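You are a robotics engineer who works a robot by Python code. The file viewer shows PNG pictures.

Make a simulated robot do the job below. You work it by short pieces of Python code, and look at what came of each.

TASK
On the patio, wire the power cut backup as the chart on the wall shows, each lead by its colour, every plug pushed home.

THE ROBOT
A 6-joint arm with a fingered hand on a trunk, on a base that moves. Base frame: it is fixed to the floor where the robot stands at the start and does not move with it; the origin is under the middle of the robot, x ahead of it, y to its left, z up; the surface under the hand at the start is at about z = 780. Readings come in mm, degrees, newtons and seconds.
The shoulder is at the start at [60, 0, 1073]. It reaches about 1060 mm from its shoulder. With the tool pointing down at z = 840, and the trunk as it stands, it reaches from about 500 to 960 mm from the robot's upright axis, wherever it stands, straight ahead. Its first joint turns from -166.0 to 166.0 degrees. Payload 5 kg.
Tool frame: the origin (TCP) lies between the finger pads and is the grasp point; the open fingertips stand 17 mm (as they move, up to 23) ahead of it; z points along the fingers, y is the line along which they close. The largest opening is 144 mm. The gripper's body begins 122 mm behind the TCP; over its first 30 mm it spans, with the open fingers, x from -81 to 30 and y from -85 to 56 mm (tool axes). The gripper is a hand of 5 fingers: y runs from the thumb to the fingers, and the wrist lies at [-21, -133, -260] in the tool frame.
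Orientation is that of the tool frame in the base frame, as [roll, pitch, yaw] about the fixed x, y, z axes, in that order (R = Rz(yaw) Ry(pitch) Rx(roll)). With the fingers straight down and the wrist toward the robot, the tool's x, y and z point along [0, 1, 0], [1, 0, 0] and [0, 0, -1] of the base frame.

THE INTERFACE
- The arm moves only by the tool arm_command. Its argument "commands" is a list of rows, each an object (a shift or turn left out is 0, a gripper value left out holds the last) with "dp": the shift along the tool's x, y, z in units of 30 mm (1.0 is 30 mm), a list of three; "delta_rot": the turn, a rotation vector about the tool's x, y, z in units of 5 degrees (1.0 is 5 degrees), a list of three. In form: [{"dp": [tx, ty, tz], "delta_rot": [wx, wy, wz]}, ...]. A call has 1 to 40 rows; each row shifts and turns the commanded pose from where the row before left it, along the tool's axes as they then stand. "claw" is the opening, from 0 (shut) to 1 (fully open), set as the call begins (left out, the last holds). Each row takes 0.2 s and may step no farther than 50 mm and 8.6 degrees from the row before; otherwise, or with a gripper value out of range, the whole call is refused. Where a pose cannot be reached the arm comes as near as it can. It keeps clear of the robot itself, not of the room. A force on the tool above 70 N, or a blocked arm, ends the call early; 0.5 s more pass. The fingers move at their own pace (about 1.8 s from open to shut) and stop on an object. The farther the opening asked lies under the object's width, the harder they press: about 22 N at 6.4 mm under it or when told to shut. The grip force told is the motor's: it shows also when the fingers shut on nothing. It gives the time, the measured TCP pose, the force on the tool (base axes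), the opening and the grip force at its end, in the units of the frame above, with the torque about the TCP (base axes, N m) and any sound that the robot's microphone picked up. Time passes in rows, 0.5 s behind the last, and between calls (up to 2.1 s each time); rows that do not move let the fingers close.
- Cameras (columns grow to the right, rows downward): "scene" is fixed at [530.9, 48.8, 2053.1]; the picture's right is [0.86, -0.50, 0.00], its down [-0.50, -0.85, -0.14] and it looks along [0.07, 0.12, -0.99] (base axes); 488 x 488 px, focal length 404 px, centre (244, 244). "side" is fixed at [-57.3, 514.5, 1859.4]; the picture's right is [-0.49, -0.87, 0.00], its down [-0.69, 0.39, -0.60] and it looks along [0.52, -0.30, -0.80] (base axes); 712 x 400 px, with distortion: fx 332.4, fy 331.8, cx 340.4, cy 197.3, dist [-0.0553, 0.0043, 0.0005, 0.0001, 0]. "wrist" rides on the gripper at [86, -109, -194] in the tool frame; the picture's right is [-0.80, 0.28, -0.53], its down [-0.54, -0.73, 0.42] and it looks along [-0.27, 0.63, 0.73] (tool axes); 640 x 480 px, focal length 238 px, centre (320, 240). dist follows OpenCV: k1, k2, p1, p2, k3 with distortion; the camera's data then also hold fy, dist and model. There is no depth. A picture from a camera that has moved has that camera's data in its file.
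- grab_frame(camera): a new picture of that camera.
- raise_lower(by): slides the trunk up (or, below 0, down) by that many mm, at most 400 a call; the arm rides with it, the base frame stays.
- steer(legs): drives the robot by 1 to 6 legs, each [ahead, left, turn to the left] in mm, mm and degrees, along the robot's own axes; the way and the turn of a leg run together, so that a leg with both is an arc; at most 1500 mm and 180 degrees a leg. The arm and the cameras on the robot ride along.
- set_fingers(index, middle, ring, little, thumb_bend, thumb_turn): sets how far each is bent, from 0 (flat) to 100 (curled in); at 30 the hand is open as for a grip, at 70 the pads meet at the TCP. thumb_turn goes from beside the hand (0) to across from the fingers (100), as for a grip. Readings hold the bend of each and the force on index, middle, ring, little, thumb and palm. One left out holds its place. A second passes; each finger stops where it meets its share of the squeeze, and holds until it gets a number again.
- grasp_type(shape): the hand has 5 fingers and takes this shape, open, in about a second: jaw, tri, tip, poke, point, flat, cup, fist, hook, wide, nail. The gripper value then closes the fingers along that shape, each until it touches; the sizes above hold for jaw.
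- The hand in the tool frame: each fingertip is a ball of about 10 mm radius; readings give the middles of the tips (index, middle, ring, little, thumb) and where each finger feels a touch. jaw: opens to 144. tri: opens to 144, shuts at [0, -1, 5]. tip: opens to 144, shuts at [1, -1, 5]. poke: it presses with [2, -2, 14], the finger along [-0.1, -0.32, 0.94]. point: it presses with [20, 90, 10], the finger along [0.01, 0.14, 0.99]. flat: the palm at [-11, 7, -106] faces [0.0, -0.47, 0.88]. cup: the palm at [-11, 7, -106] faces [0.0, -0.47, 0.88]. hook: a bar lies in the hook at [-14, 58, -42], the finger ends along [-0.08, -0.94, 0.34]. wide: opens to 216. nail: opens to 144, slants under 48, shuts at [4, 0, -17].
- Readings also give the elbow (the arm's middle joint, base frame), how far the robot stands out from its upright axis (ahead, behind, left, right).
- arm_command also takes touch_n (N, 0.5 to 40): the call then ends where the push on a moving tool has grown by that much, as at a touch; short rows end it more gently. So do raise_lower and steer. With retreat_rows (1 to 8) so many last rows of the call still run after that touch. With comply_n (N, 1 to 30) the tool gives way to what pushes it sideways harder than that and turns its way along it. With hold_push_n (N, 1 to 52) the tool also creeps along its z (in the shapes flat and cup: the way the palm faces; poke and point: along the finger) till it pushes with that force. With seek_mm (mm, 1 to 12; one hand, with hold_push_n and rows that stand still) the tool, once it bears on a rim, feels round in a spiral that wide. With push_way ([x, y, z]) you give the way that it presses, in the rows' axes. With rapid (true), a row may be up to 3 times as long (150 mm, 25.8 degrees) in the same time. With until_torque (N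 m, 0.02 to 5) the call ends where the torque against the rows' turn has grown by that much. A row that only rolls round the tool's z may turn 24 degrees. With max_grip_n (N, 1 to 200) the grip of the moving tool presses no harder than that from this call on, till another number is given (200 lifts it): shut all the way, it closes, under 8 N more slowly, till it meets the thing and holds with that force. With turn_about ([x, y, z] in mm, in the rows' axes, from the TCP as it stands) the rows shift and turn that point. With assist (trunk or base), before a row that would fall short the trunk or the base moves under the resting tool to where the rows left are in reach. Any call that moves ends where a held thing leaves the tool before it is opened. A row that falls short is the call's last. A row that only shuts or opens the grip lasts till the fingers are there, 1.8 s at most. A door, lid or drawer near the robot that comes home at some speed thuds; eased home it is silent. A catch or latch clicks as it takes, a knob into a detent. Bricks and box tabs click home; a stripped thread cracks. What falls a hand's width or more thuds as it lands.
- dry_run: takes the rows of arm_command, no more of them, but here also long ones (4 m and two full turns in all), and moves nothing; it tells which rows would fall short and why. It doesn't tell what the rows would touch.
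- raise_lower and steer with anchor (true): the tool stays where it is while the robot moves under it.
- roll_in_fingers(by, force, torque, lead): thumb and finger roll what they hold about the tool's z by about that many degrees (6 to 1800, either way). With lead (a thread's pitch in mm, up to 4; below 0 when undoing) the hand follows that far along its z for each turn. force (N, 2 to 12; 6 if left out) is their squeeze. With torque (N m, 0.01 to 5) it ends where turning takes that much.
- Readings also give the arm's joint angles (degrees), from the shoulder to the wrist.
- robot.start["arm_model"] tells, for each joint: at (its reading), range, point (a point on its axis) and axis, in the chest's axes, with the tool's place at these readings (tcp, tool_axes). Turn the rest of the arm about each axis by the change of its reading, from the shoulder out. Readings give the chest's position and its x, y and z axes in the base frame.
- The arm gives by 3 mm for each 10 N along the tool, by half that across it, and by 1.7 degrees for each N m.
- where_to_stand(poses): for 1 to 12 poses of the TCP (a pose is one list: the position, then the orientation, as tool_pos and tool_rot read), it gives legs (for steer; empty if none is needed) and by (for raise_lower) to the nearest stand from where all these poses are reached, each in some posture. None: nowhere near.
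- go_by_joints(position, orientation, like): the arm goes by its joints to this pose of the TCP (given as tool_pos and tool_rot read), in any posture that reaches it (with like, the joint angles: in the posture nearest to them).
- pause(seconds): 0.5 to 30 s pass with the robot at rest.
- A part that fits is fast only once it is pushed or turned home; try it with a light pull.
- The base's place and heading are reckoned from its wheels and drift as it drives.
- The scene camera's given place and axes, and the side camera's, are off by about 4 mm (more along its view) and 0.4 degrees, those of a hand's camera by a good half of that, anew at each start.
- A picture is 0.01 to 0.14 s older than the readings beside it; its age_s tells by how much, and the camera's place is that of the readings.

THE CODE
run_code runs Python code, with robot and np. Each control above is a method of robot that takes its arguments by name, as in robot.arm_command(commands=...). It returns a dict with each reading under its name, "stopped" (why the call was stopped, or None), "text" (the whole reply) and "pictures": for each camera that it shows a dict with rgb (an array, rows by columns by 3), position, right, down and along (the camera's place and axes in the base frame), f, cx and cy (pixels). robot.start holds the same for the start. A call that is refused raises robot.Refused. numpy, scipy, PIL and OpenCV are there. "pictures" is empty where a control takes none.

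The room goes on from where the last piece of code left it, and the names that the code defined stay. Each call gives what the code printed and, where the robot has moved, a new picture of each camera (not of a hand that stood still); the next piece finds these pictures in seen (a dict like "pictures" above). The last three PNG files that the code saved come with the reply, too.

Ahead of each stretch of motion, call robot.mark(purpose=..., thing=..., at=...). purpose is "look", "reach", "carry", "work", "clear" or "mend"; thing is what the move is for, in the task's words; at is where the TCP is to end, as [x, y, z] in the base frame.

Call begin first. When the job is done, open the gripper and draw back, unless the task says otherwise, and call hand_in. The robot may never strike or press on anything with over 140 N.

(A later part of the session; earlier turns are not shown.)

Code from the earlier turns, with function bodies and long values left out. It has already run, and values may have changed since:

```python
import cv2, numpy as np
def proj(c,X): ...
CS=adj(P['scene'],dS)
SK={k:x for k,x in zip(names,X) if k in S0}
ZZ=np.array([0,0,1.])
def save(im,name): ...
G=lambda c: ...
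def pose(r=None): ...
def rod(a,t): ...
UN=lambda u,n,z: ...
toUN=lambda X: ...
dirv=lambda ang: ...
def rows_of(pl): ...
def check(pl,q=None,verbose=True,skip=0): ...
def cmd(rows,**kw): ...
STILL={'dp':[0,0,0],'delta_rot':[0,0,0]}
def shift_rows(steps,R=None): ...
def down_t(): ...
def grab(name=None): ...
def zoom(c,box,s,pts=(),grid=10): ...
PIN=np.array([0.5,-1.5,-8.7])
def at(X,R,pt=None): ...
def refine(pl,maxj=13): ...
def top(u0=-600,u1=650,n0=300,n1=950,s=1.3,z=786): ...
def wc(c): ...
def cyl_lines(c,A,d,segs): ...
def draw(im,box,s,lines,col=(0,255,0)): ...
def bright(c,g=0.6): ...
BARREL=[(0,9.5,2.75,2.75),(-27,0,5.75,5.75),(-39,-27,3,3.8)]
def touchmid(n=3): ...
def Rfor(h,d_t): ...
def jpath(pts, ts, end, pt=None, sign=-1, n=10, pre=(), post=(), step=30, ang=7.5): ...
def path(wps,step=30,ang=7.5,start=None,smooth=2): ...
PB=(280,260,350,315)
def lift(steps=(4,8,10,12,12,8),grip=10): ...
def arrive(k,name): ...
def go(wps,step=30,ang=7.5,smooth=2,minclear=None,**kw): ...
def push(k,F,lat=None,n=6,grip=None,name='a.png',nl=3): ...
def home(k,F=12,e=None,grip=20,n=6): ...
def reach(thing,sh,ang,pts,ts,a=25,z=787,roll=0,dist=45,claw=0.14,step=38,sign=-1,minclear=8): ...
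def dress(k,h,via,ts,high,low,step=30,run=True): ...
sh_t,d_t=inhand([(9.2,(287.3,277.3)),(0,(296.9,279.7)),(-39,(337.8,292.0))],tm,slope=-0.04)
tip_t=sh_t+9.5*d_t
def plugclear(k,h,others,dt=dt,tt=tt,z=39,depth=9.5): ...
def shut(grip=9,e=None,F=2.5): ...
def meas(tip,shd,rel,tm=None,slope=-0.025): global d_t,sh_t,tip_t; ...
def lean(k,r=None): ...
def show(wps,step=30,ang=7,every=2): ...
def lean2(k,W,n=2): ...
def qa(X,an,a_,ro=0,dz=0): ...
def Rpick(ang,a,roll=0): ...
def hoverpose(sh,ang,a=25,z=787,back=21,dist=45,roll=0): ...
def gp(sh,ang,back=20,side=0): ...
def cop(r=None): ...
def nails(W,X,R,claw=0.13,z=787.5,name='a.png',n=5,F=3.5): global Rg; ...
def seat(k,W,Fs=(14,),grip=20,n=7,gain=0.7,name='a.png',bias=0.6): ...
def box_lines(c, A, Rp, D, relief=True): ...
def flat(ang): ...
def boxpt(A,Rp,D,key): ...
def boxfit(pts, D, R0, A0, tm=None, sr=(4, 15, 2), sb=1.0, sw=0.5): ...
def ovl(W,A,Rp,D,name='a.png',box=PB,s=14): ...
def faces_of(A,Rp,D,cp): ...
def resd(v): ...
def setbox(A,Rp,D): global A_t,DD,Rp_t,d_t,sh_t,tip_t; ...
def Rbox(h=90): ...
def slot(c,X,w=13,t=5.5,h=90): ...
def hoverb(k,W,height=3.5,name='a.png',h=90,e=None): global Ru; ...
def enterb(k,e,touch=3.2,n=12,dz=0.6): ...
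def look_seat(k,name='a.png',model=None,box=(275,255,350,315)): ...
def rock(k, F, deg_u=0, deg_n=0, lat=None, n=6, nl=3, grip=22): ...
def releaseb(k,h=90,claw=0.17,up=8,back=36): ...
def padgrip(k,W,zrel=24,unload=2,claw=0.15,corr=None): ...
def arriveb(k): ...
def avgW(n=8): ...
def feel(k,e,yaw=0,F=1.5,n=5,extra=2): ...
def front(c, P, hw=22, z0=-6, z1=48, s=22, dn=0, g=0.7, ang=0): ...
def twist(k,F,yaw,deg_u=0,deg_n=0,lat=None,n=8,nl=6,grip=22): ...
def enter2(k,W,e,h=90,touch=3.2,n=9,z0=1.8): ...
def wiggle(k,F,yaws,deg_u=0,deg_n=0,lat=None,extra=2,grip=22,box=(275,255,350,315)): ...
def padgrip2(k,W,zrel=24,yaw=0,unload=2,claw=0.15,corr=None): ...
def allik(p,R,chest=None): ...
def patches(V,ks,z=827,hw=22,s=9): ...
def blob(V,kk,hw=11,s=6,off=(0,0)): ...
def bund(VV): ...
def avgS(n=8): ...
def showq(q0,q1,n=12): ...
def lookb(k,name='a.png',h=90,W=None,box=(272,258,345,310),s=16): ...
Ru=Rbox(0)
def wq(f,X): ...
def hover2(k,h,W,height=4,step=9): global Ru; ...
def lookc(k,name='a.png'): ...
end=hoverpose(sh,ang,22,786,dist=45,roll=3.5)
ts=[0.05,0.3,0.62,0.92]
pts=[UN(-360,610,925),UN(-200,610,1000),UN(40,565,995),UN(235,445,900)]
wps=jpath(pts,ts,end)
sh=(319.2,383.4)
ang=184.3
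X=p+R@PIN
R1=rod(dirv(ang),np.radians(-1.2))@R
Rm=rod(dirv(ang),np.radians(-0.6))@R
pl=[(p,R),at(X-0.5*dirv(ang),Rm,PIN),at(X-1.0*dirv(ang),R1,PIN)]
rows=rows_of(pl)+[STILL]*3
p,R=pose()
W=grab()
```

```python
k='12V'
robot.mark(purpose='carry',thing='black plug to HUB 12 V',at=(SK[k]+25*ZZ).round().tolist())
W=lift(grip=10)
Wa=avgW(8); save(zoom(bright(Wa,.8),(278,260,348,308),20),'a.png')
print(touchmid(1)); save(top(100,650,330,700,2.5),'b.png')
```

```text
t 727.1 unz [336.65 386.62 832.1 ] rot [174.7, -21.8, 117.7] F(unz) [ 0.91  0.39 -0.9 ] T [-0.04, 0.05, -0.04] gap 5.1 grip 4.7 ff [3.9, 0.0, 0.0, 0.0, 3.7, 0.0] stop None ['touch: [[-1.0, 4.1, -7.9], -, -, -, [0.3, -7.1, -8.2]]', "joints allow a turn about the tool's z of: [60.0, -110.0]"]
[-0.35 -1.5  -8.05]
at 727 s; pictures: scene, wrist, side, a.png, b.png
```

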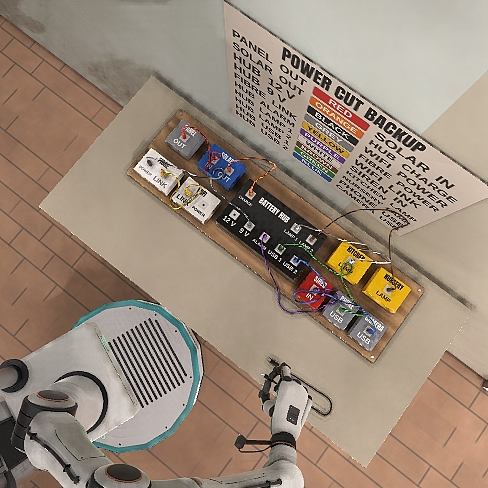

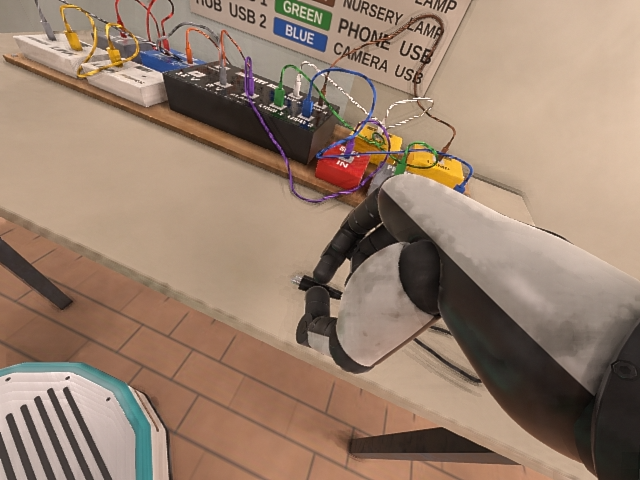

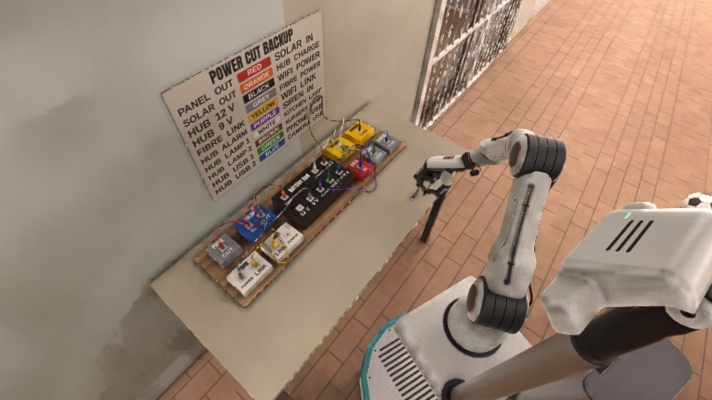

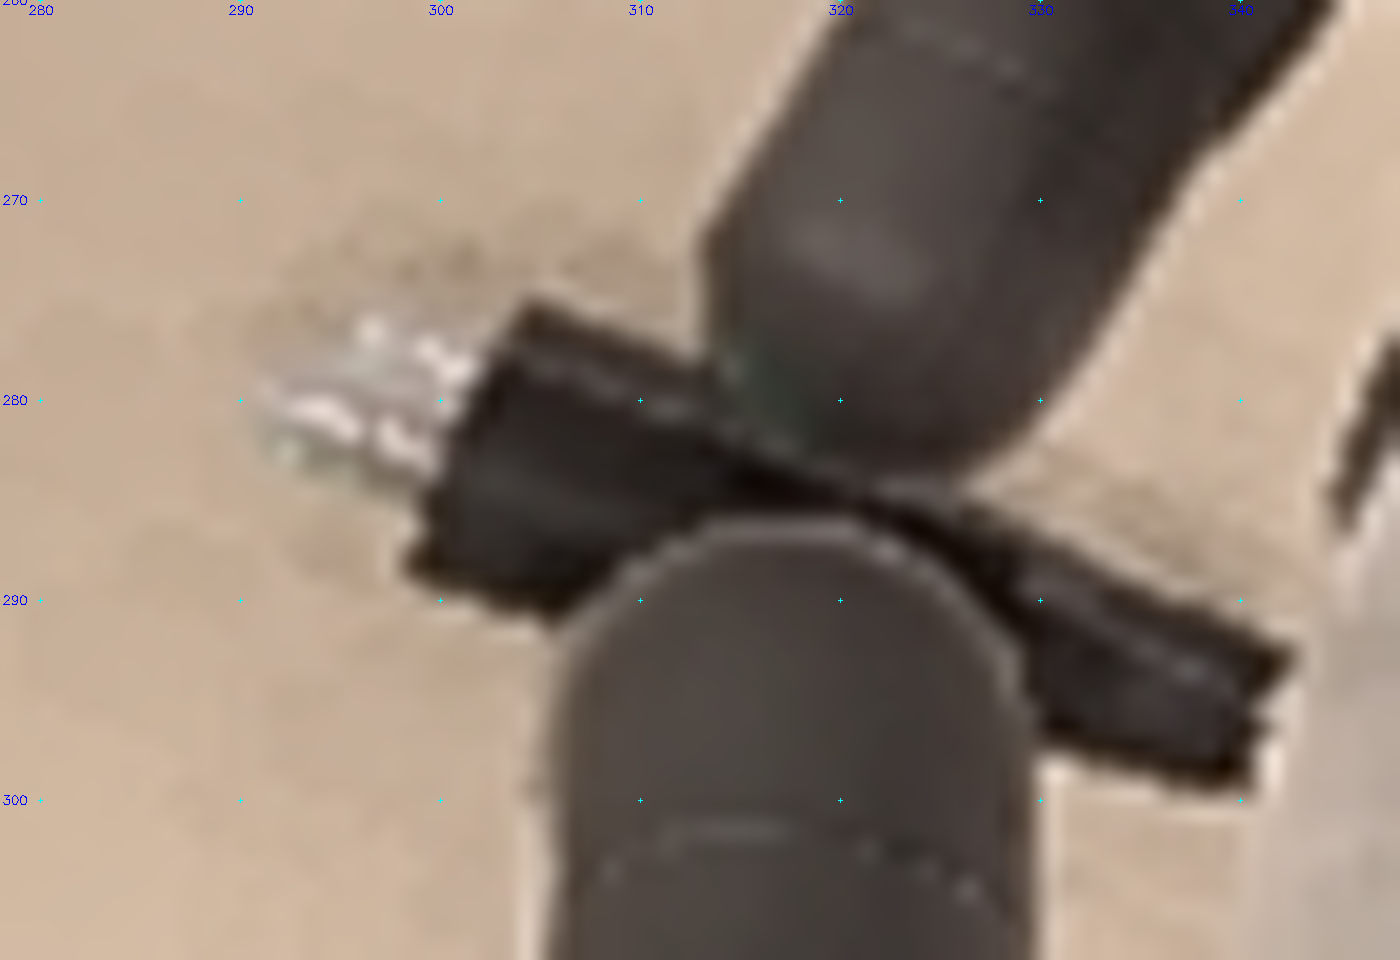

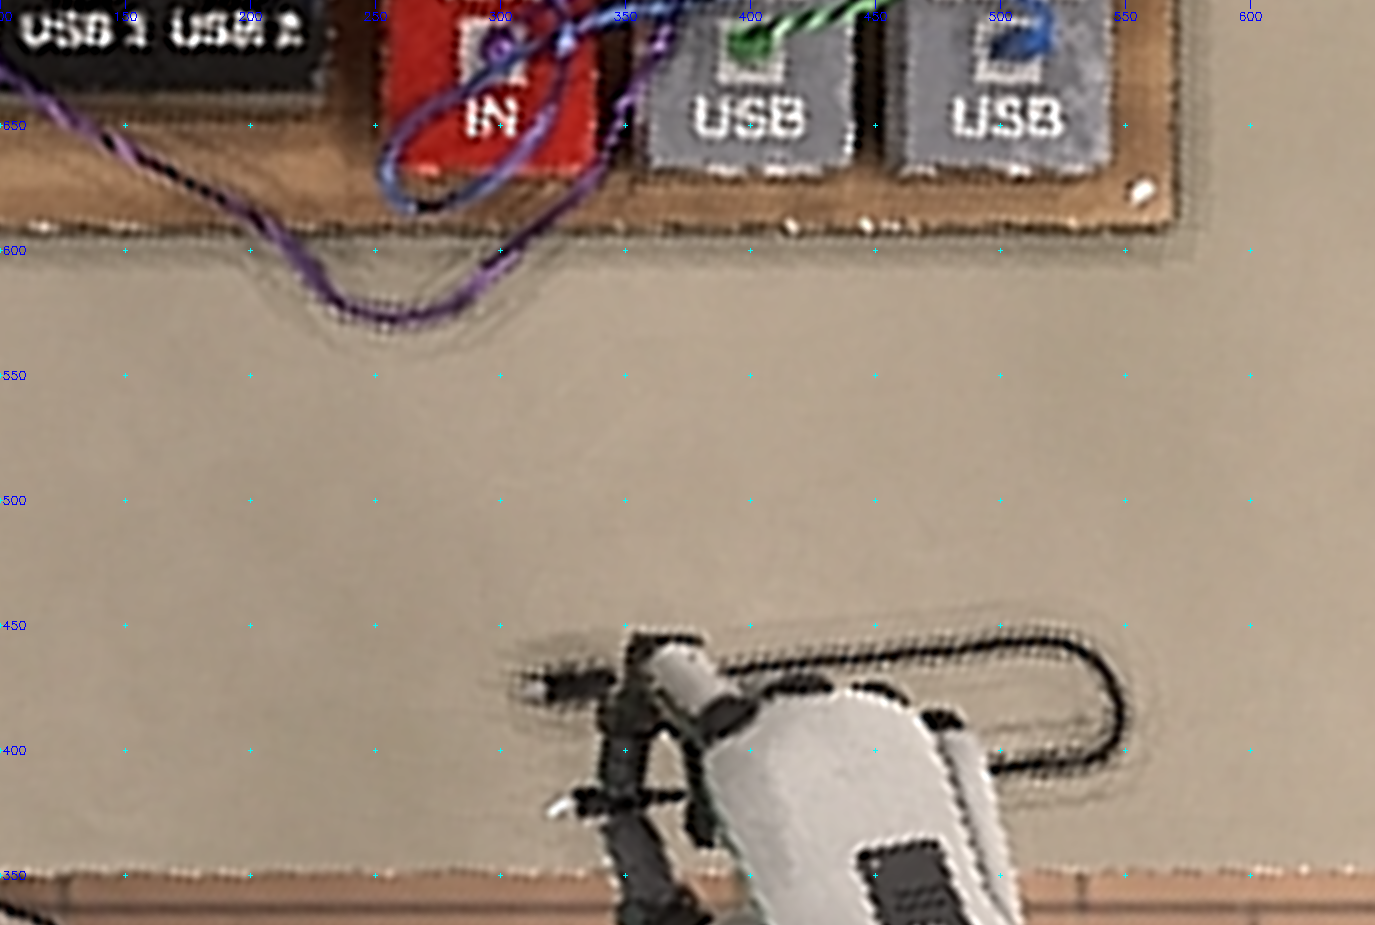

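```python
meas((290.2,280.3),(300.1,283.3),(339.8,297.5),touchmid(2))
h=64
print(plugclear(k,h,['9V','WPOW'],d_t,tip_t))
Ri=Rfor(h,d_t); endp=at(SK[k]+38*ZZ,Ri,tip_t)
pts=[UN(295,445,900),UN(170,545,960),UN(20,635,975),UN(-35,680,950)]
wps=jpath(pts,[0.12,0.45,0.82,0.97],endp)
show(wps,28,7,1)
# where the grey cord runs behind the 12 V socket
Sa=G('side'); Sc=G('scene')
def ray_(c,uv):
    d=(uv[0]-c['cx'])/c['f']*c['right']+(uv[1]-c['cy'])/c['f']*c['down']+c['along']; return d/np.linalg.norm(d)
for z in (890,900,910,920,930):
    # grey cord seen at (-37,728) on the z=840 plane of the scene picture
    P=UN(-37,728,840); C=CS['position']; X=C+(P-C)*(z-C[2])/(840-C[2]); print(z,toUN(X).round(),proj(Sa,X).round(1))
```

```text
in hand [17.79 -1.7  -1.79 22.36 -0.02] grip at -19.1 res [ 1.81  0.17 -0.03  0.69 -1.82 -0.73  0.18  1.02  0.2 ]
([('9V', 22, 5), ('WPOW', 21, 3)], ([-17.0, 33.0, 123.0, -7.0, -59.0, -50.0], 24), (7.5, 1))
[340. 385. 840.] plug [-1.   -0.09 -0.01] fingers 172 -68 [  44.   39.   98. -105.  -74.  102.] (57.6, 1)
[336. 390. 845.] plug [-0.99 -0.1  -0.03] fingers 170 -68 [  44.   38.   99. -104.  -73.  100.] (62.2, 1)
[326. 403. 859.] plug [-0.99 -0.13 -0.07] fingers 162 -70 [  43.   35.  101. -101.  -73.   96.] (75.1, 1)
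[313. 421. 876.] plug [-0.98 -0.15 -0.13] fingers 151 -71 [ 41.  32. 104. -98. -72.  91.] (90.2, 5)
[299. 438. 892.] plug [-0.96 -0.17 -0.2 ] fingers 139 -72 [ 39.  29. 107. -95. -71.  85.] (104.3, 5)
[282. 455. 906.] plug [-0.95 -0.19 -0.27] fingers 125 -71 [ 37.  27. 110. -90. -70.  78.] (114.8, 5)
[265. 469. 914.] plug [-0.92 -0.19 -0.33] fingers 114 -69 [ 36.  24. 113. -86. -69.  71.] (121.3, 5)
[245. 485. 924.] plug [-0.89 -0.19 -0.4 ] fingers 104 -66 [ 33.  22. 117. -81. -68.  63.] (128.7, 5)
[224. 501. 934.] plug [-0.86 -0.19 -0.48] fingers 95 -63 [ 31.  19. 120. -76. -67.  55.] (136.6, 5)
[204. 518. 944.] plug [-0.81 -0.18 -0.55] fingers 89 -60 [ 28.  17. 123. -71. -66.  47.] (144.9, 5)
[184. 534. 953.] plug [-0.76 -0.16 -0.63] fingers 84 -56 [ 24.  15. 126. -66. -65.  39.] (146.8, 0)
[162. 549. 960.] plug [-0.71 -0.15 -0.69] fingers 80 -52 [ 21.  14. 128. -61. -64.  31.] (141.2, 0)
[138. 564. 963.] plug [-0.65 -0.13 -0.75] fingers 77 -48 [ 17.  13. 130. -55. -62.  22.] (134.6, 0)
[115. 578. 966.] plug [-0.58 -0.11 -0.81] fingers 74 -45 [ 13.  12. 132. -50. -61.  13.] (128.2, 0)
[ 91. 593. 968.] plug [-0.51 -0.09 -0.86] fingers 72 -41 [  8.  12. 133. -44. -60.   4.] (121.6, 0)
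[ 67. 607. 970.] plug [-0.43 -0.07 -0.9 ] fingers 70 -37 [  4.  12. 134. -39. -59.  -4.] (113.5, 0)
[ 43. 621. 973.] plug [-0.35 -0.04 -0.94] fingers 69 -34 [ -1.  12. 134. -33. -58. -13.] (102.6, 0)
[ 23. 634. 972.] plug [-0.27 -0.03 -0.96] fingers 68 -31 [ -5.  13. 133. -28. -57. -21.] (93.7, 0)
[  1. 650. 967.] plug [-0.19 -0.01 -0.98] fingers 67 -28 [ -9.  15. 132. -23. -55. -29.] (82.8, 1)
[-19. 667. 957.] plug [-0.11  0.   -0.99] fingers 66 -25 [-13.  18. 130. -18. -54. -38.] (69.0, 1)
[-32. 684. 944.] plug [-0.04  0.01 -1.  ] fingers 65 -23 [-16.  22. 128. -14. -53. -44.] (56.6, 1)
[-36. 698. 929.] plug [-0.01  0.   -1.  ] fingers 65 -22 [-17.  25. 125. -11. -53. -48.] (41.4, 5)
[-37. 704. 923.] plug [ 0.  0. -1.] fingers 64 -22 [-17.  26. 124. -11. -53. -49.] (34.3, 5)
rows 22 ik True margin 13 jump 9 |j6|min 53 clear (34.3, 5) end [-17.  26. 124. -11. -53. -49.]
890 [-29. 719. 890.] [296.8 197.3]
900 [-28. 717. 900.] [297.1 195.6]
910 [-26. 716. 910.] [297.5 193.9]
920 [-25. 714. 920.] [297.9 192.2]
930 [-23. 712. 930.] [298.2 190.5]
at 727 s; pictures: none, as the robot has not moved
```

```python
r=go(wps,step=26,ang=7,minclear=15,claw=0.0,max_grip_n=10)
W=arrive(k,k); Wa=avgW(8); print(blob(Wa,k,hw=8))
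save(zoom(bright(Wa,.8),(278,260,348,308),20),'a.png')
```

```text
rows 24 ik True margin 13 jump 8 |j6|min 53 clear (34.3, 5) end [-17.  26. 124. -11. -53. -49.]
t 733.0 unz [-33.01 711.79 919.4 ] rot [176.4, 67.5, 172.4] F(unz) [0.48 0.13 0.2 ] T [0.01, -0.01, 0.0] gap 3.8 grip 4.9 ff [5.1, 0.1, 0.0, 0.0, 6.4, 0.0] stop None ['touch: [[0.7, 4.1, -9.3], -, -, -, [-0.5, -7.4, -8.9]]', "joints allow a turn about the tool's z of: [280.0, -40.0]"]
(array([254.48, 267.31]), array([0.6, 1.1]), 37)
at 733 s; pictures: scene, wrist, side, b.png, c.png, a.png
```

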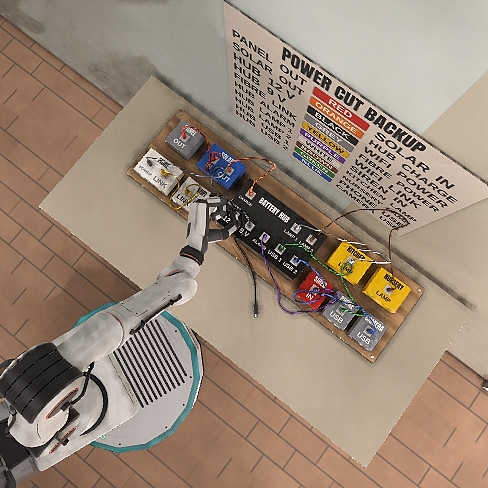

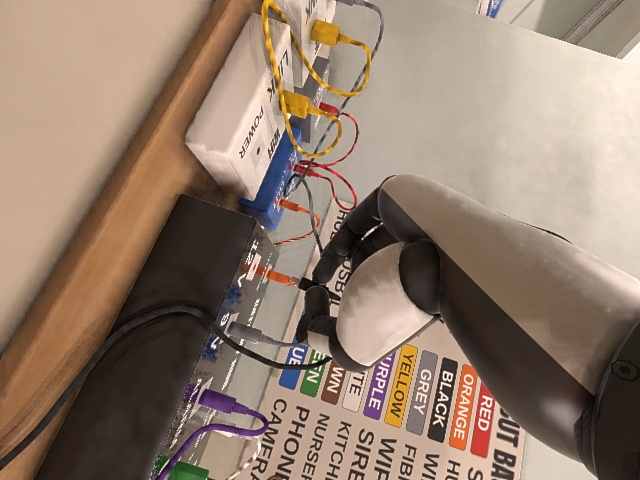

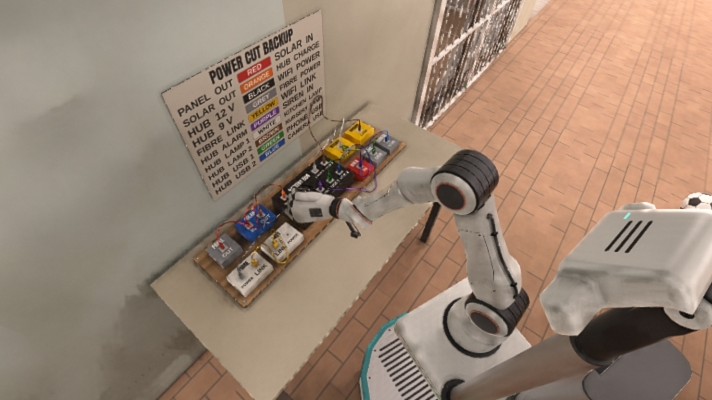

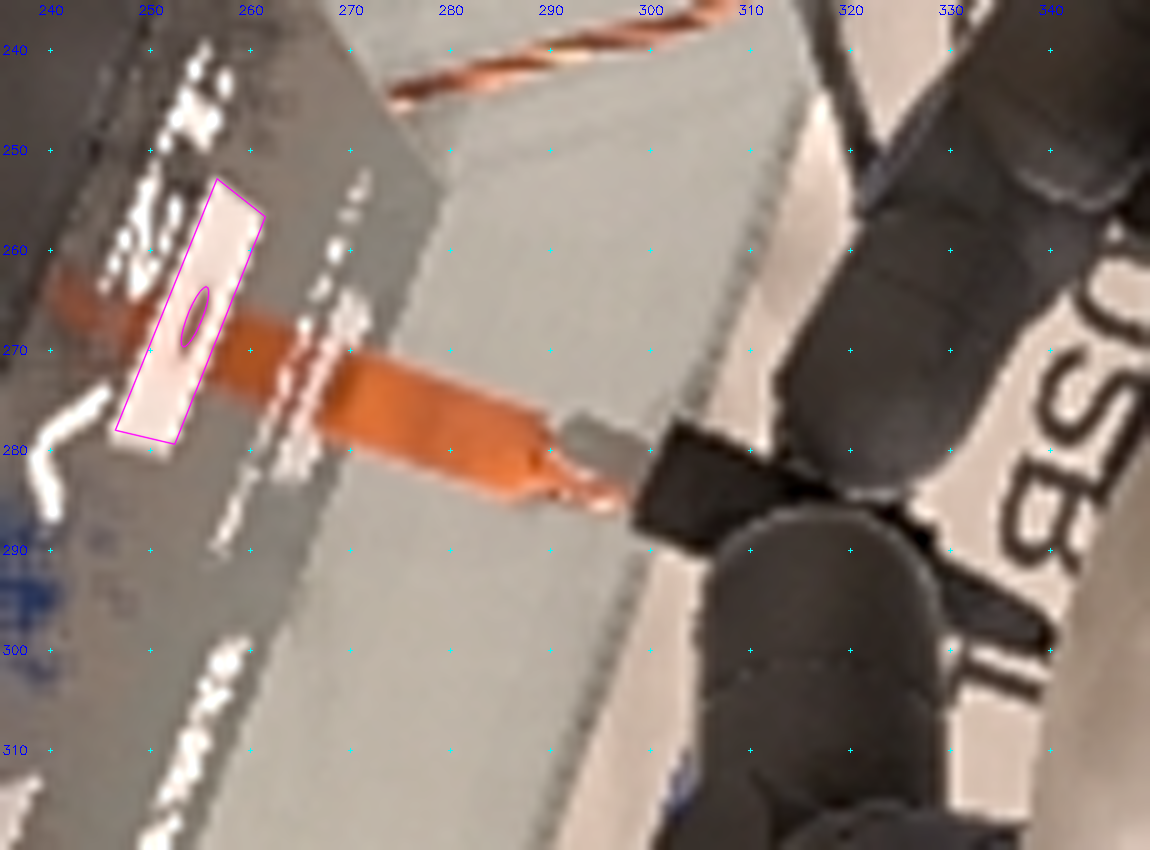

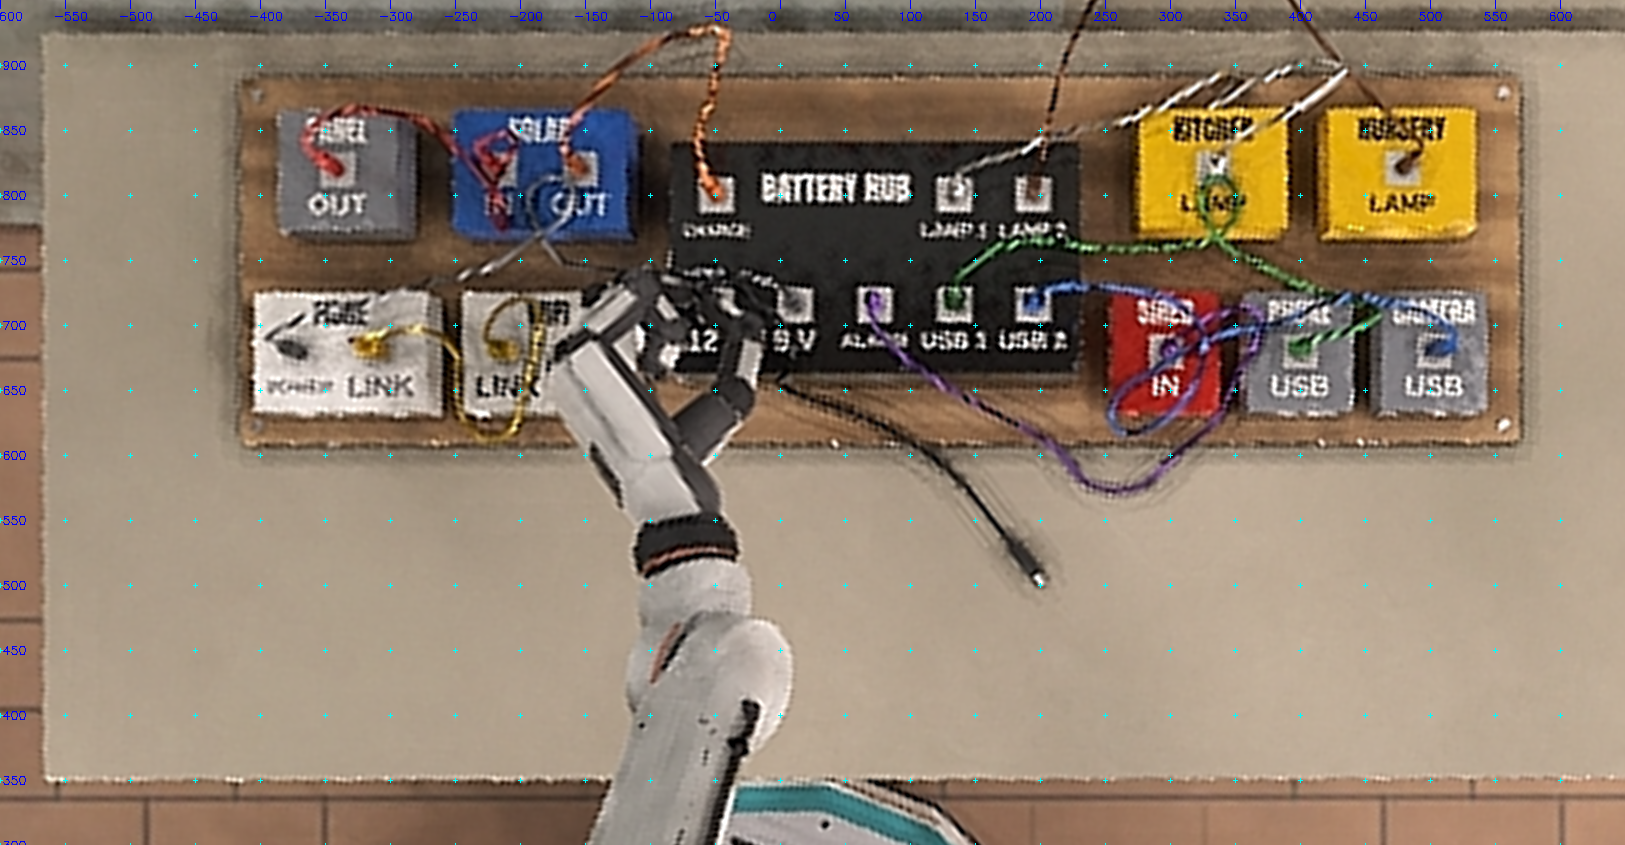

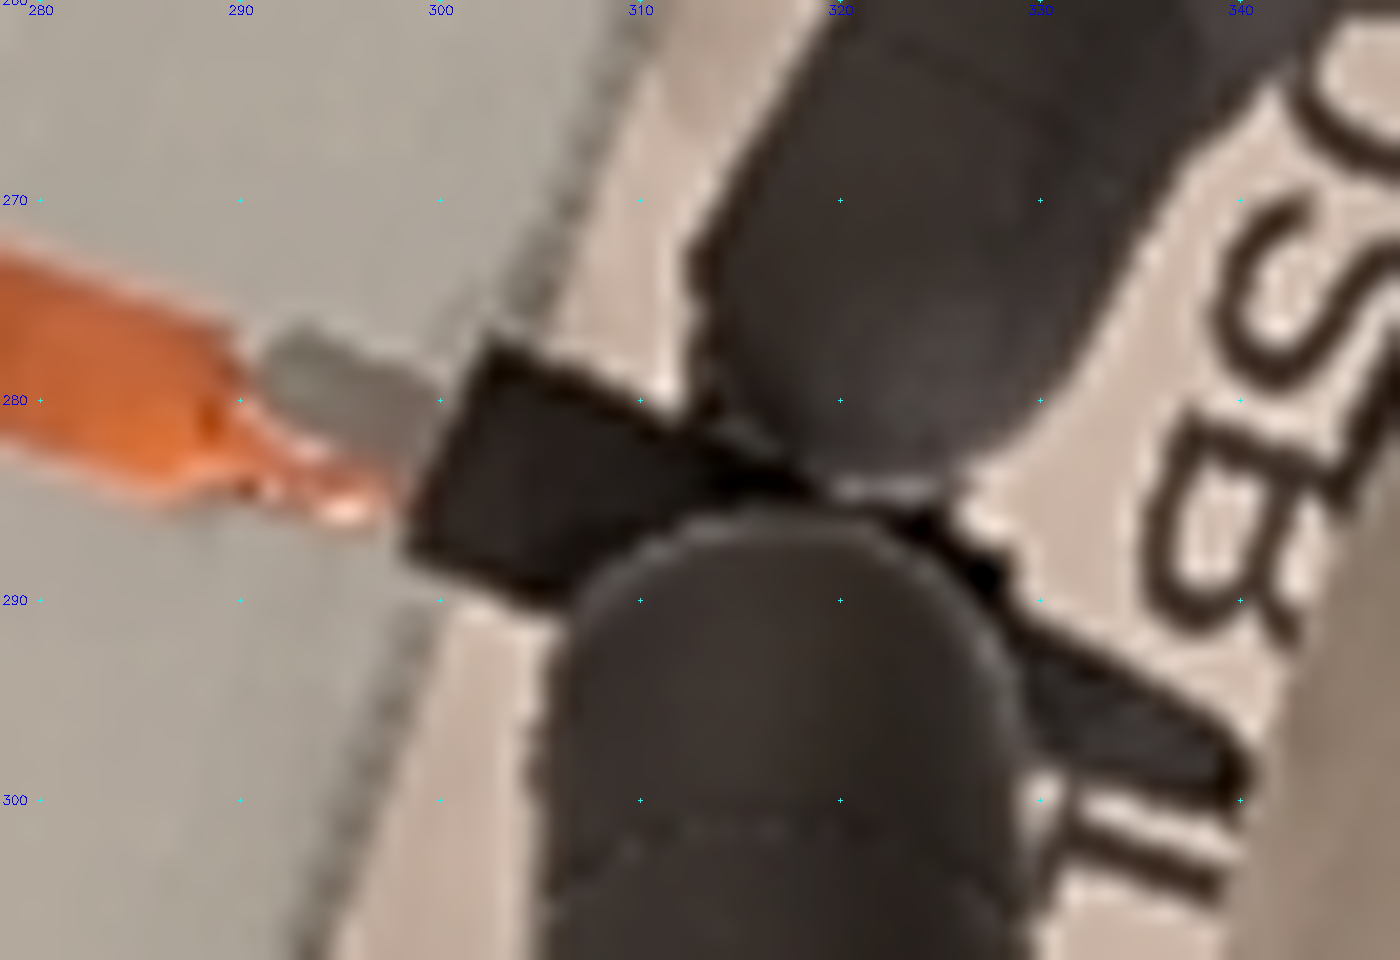

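```python
print('WPOW',blob(Wa,'WPOW',hw=8))
SK[k]=SK[k]+UN(0.5,0.7,0)
meas((290.9,278.9),(300.3,282.5),(339.3,298.0),touchmid(2))
W=hover2(k,h,W)
```

```text
WPOW (array([258.42, 150.94]), array([1.4, 1.1]), 32)
in hand [18.43 -1.62 -3.42 18.82 -0.01] grip at -19.2 res [ 0.95  0.45  0.21  0.42 -1.32 -0.5  -0.26  1.11  0.64]
rows 6 ik True margin 23 jump 2 |j6|min 53 clear (19.4, 5) end [-18.  32. 124.  -4. -62. -53.]
t 734.7 unz [-34.   712.29 887.6 ] rot [179.4, 71.1, 175.0] F(unz) [ 0.31  0.52 -0.1 ] T [0.01, -0.01, 0.0] gap 3.8 grip 4.2 ff [5.2, 0.1, 0.0, 0.0, 6.4, 0.0] stop None ['touch: [[1.3, 4.1, -8.4], -, -, -, [0.0, -7.0, -9.3]]', "joints allow a turn about the tool's z of: [290.0, -50.0]"]
tip-hole [ 0.47 -1.09  4.49] [ 0. -0. -1.] view [ -6. 229. -12.]
at 735 s; pictures: scene, wrist, side, b.png, a.png
```

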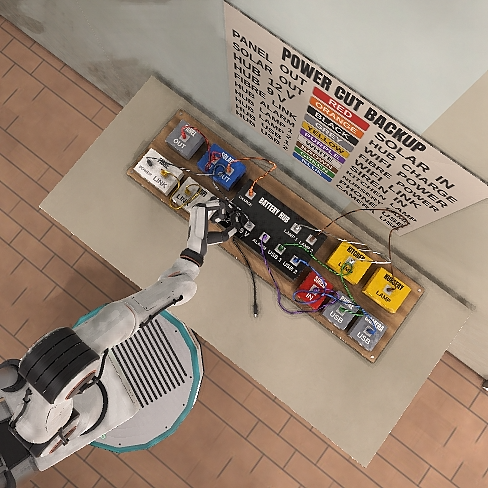

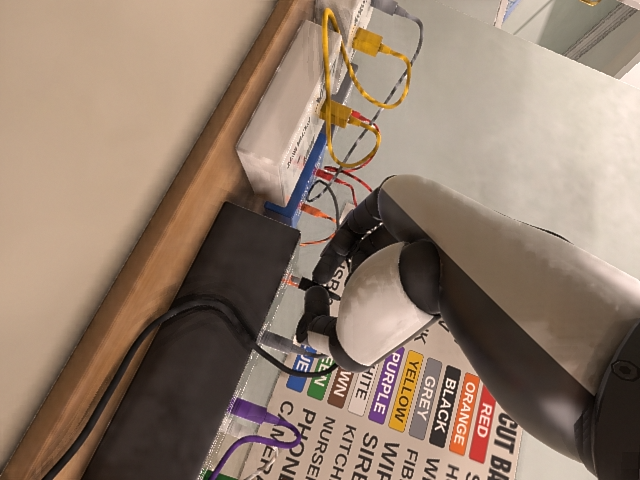

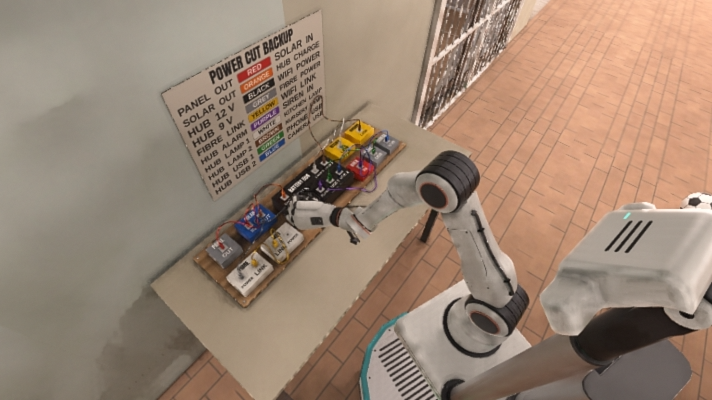

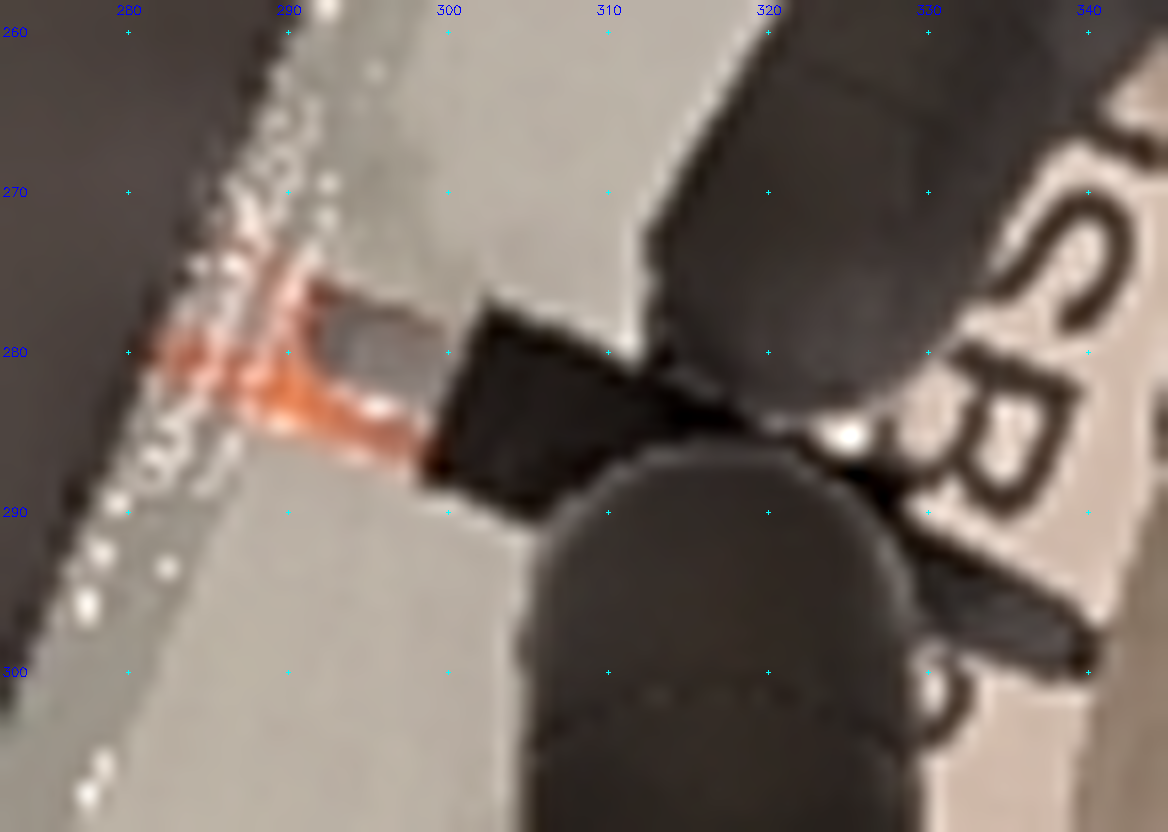

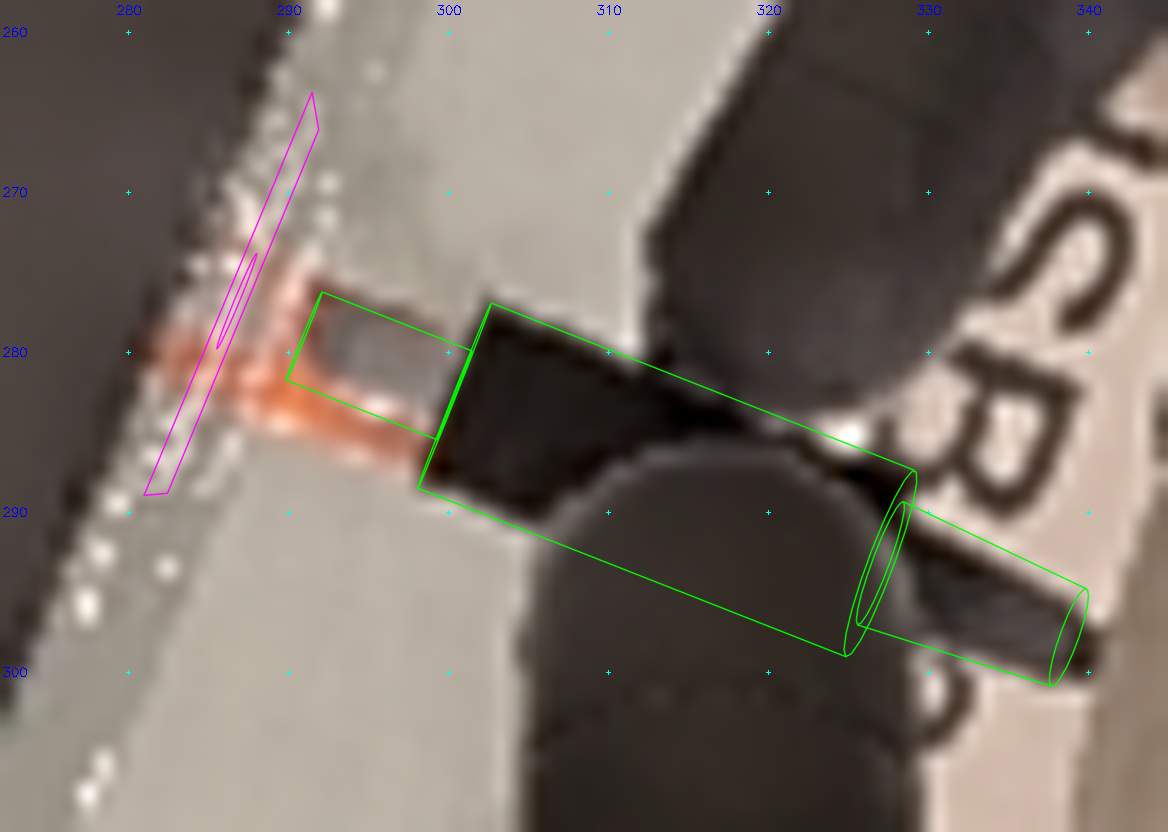

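```python
c=wc(W); box=(225,260,325,430); im=zoom(bright(W,.8),box,7)
for kk in ('9V','ALARM','CHARGE'):
    if kk in SK: draw(im,box,7,cyl_lines(c,SK[kk],-ZZ,BARREL[1:2]))
save(im,'a.png')
box=(250,325,300,360); im=zoom(bright(W,.8),box,22); draw(im,box,22,cyl_lines(c,SK['9V'],-ZZ,BARREL[1:2])); save(im,'b.png')
print(list(SK))
```

```text
['PANEL', 'SOLIN', 'SOLOUT', 'FPOW', 'FLINK', 'WLINK', 'WPOW', 'CHARGE', '12V', '9V', 'ALARM', 'USB1', 'USB2', 'LAMP1', 'LAMP2', 'SIREN', 'PHONE', 'CAMERA', 'KITCHEN', 'NURSERY']
at 735 s; pictures: a.png, b.png
```

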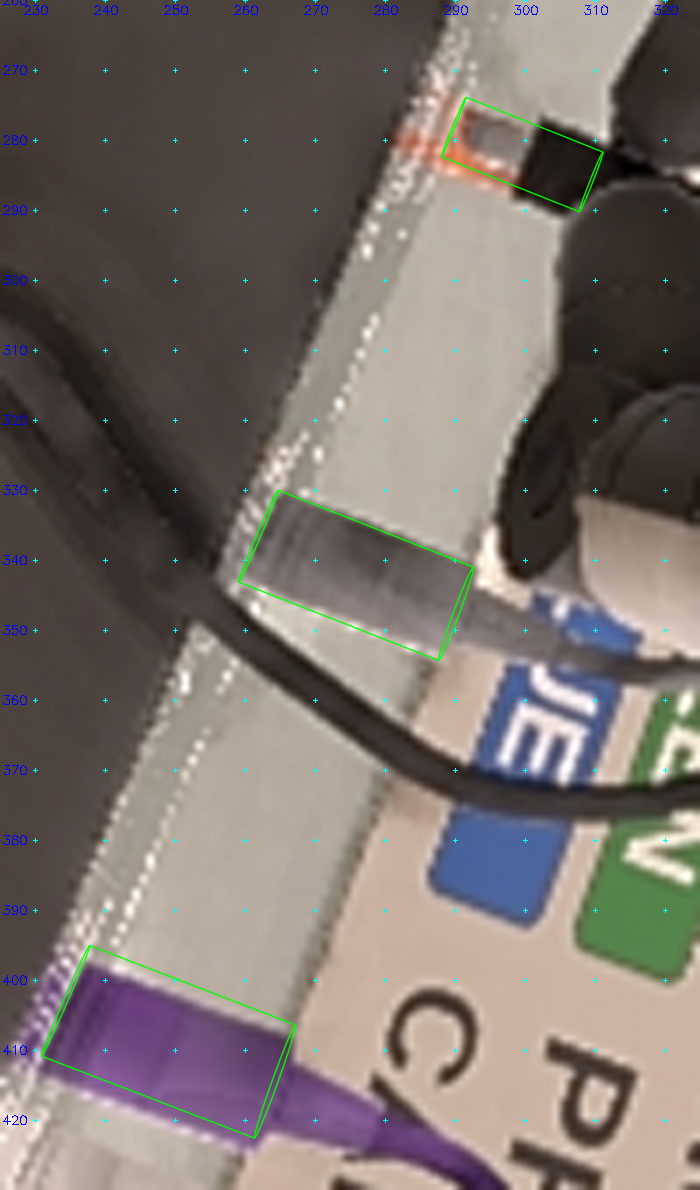

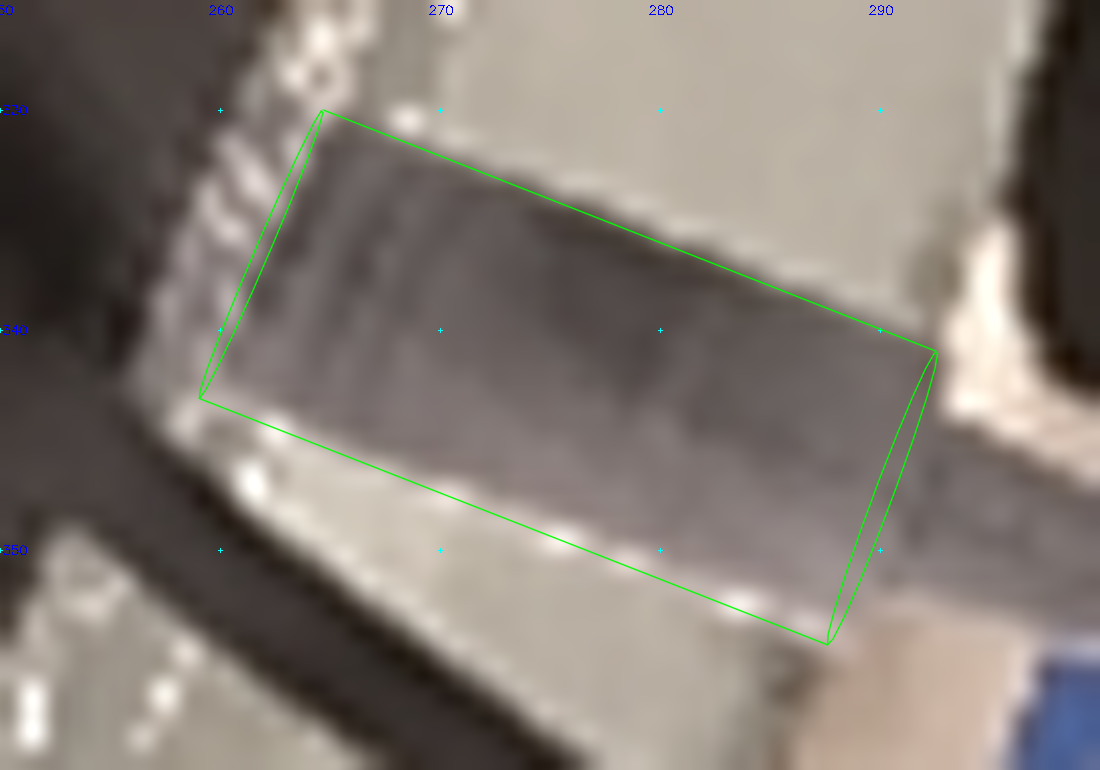

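```python
robot.mark(purpose='work',thing='push black plug home in HUB 12 V',at=at(SK[k]-9.5*ZZ,Ru,tip_t)[0].round().tolist())
e=UN(0.0,0.5,0)
cmd(shift_rows([e/2-1.0*ZZ]*2+[-1.0*ZZ]*9),touch_n=2.8); W=lookc(k)
```

```text
t 737.2 unz [-34.38 712.12 880.9 ] rot [179.4, 71.1, 175.0] F(unz) [-0.52  0.85  0.3 ] T [-0.02, -0.02, -0.01] gap 3.6 grip 8.2 ff [7.3, 0.0, 0.0, 0.1, 8.4, 0.1] stop stopped in row 9: the force on the tool changed by as much as was asked; the commanded pose now lies on the row's line, as far along as the tool got ['touch: [[1.3, 4.0, -9.0], -, -, -, [-0.6, -5.7, -8.9]]', "joints allow a turn about the tool's z of: [290.0, -50.0]", "stopped in row 9: the force on the tool changed by as much as was asked; the commanded pose now lies on the row's line, as far along as the tool got"]
tip-hole [-0.2 -0.5 -2.3] [ 0. -0. -1.] view [ -6. 229.  -5.]
at 737 s; pictures: scene, wrist, side, b.png, a.png
```

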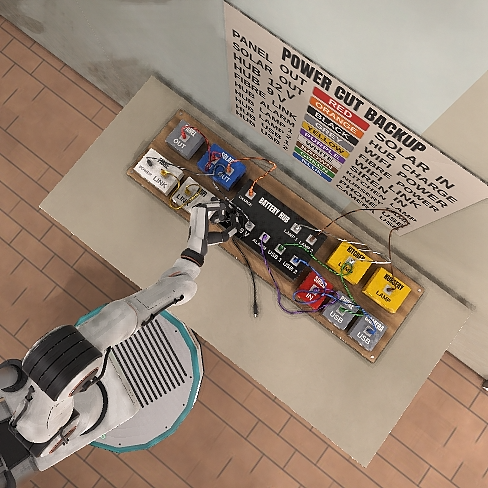

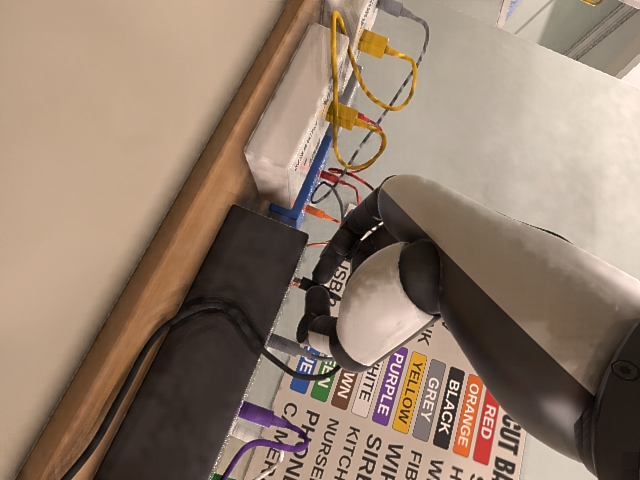

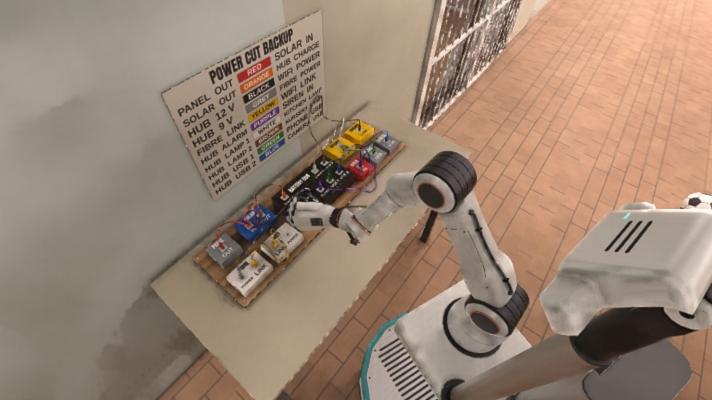

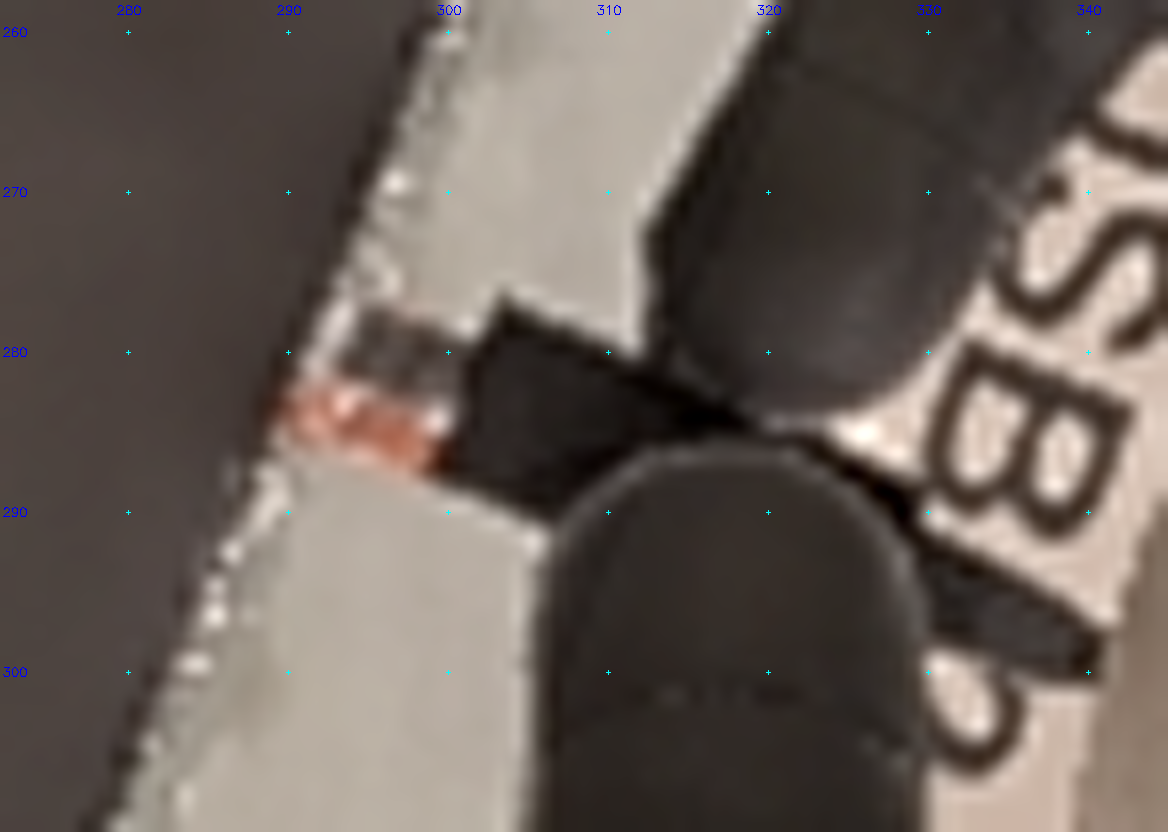

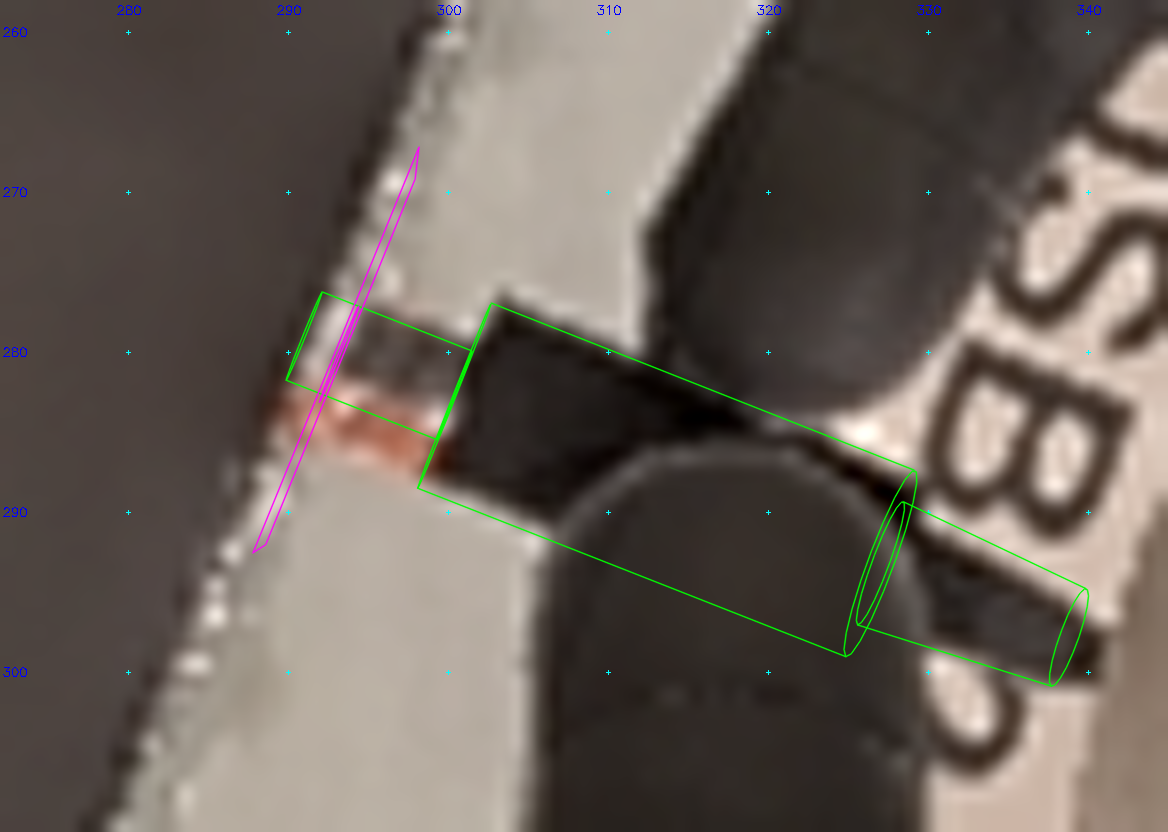

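```python
W=push(k,6,UN(-0.2,0,0),n=5,nl=2,grip=15); print(lean2(k,W))
```

```text
t 738.5 unz [-34.44 713.33 878.8 ] rot [179.5, 71.2, 175.3] F(unz) [-0.98 -0.58  4.8 ] T [0.01, 0.08, -0.01] gap 3.2 grip 14.9 ff [13.7, 0.0, 0.0, 0.0, 14.7, 0.0] stop None ['mean force: [-0.27, -0.2, 4.52]', 'touch: [[-0.3, 3.7, -8.1], -, -, -, [-1.2, -6.1, -7.9]]', "joints allow a turn about the tool's z of: [290.0, -50.0]"]
tip [ 0.29 -0.19 -4.81] F along h,y [-0.95  0.63] mean [-0.25 -0.22] 
[ 0.3   1.16 23.96]
at 738 s; pictures: scene, wrist, side, a.png
```

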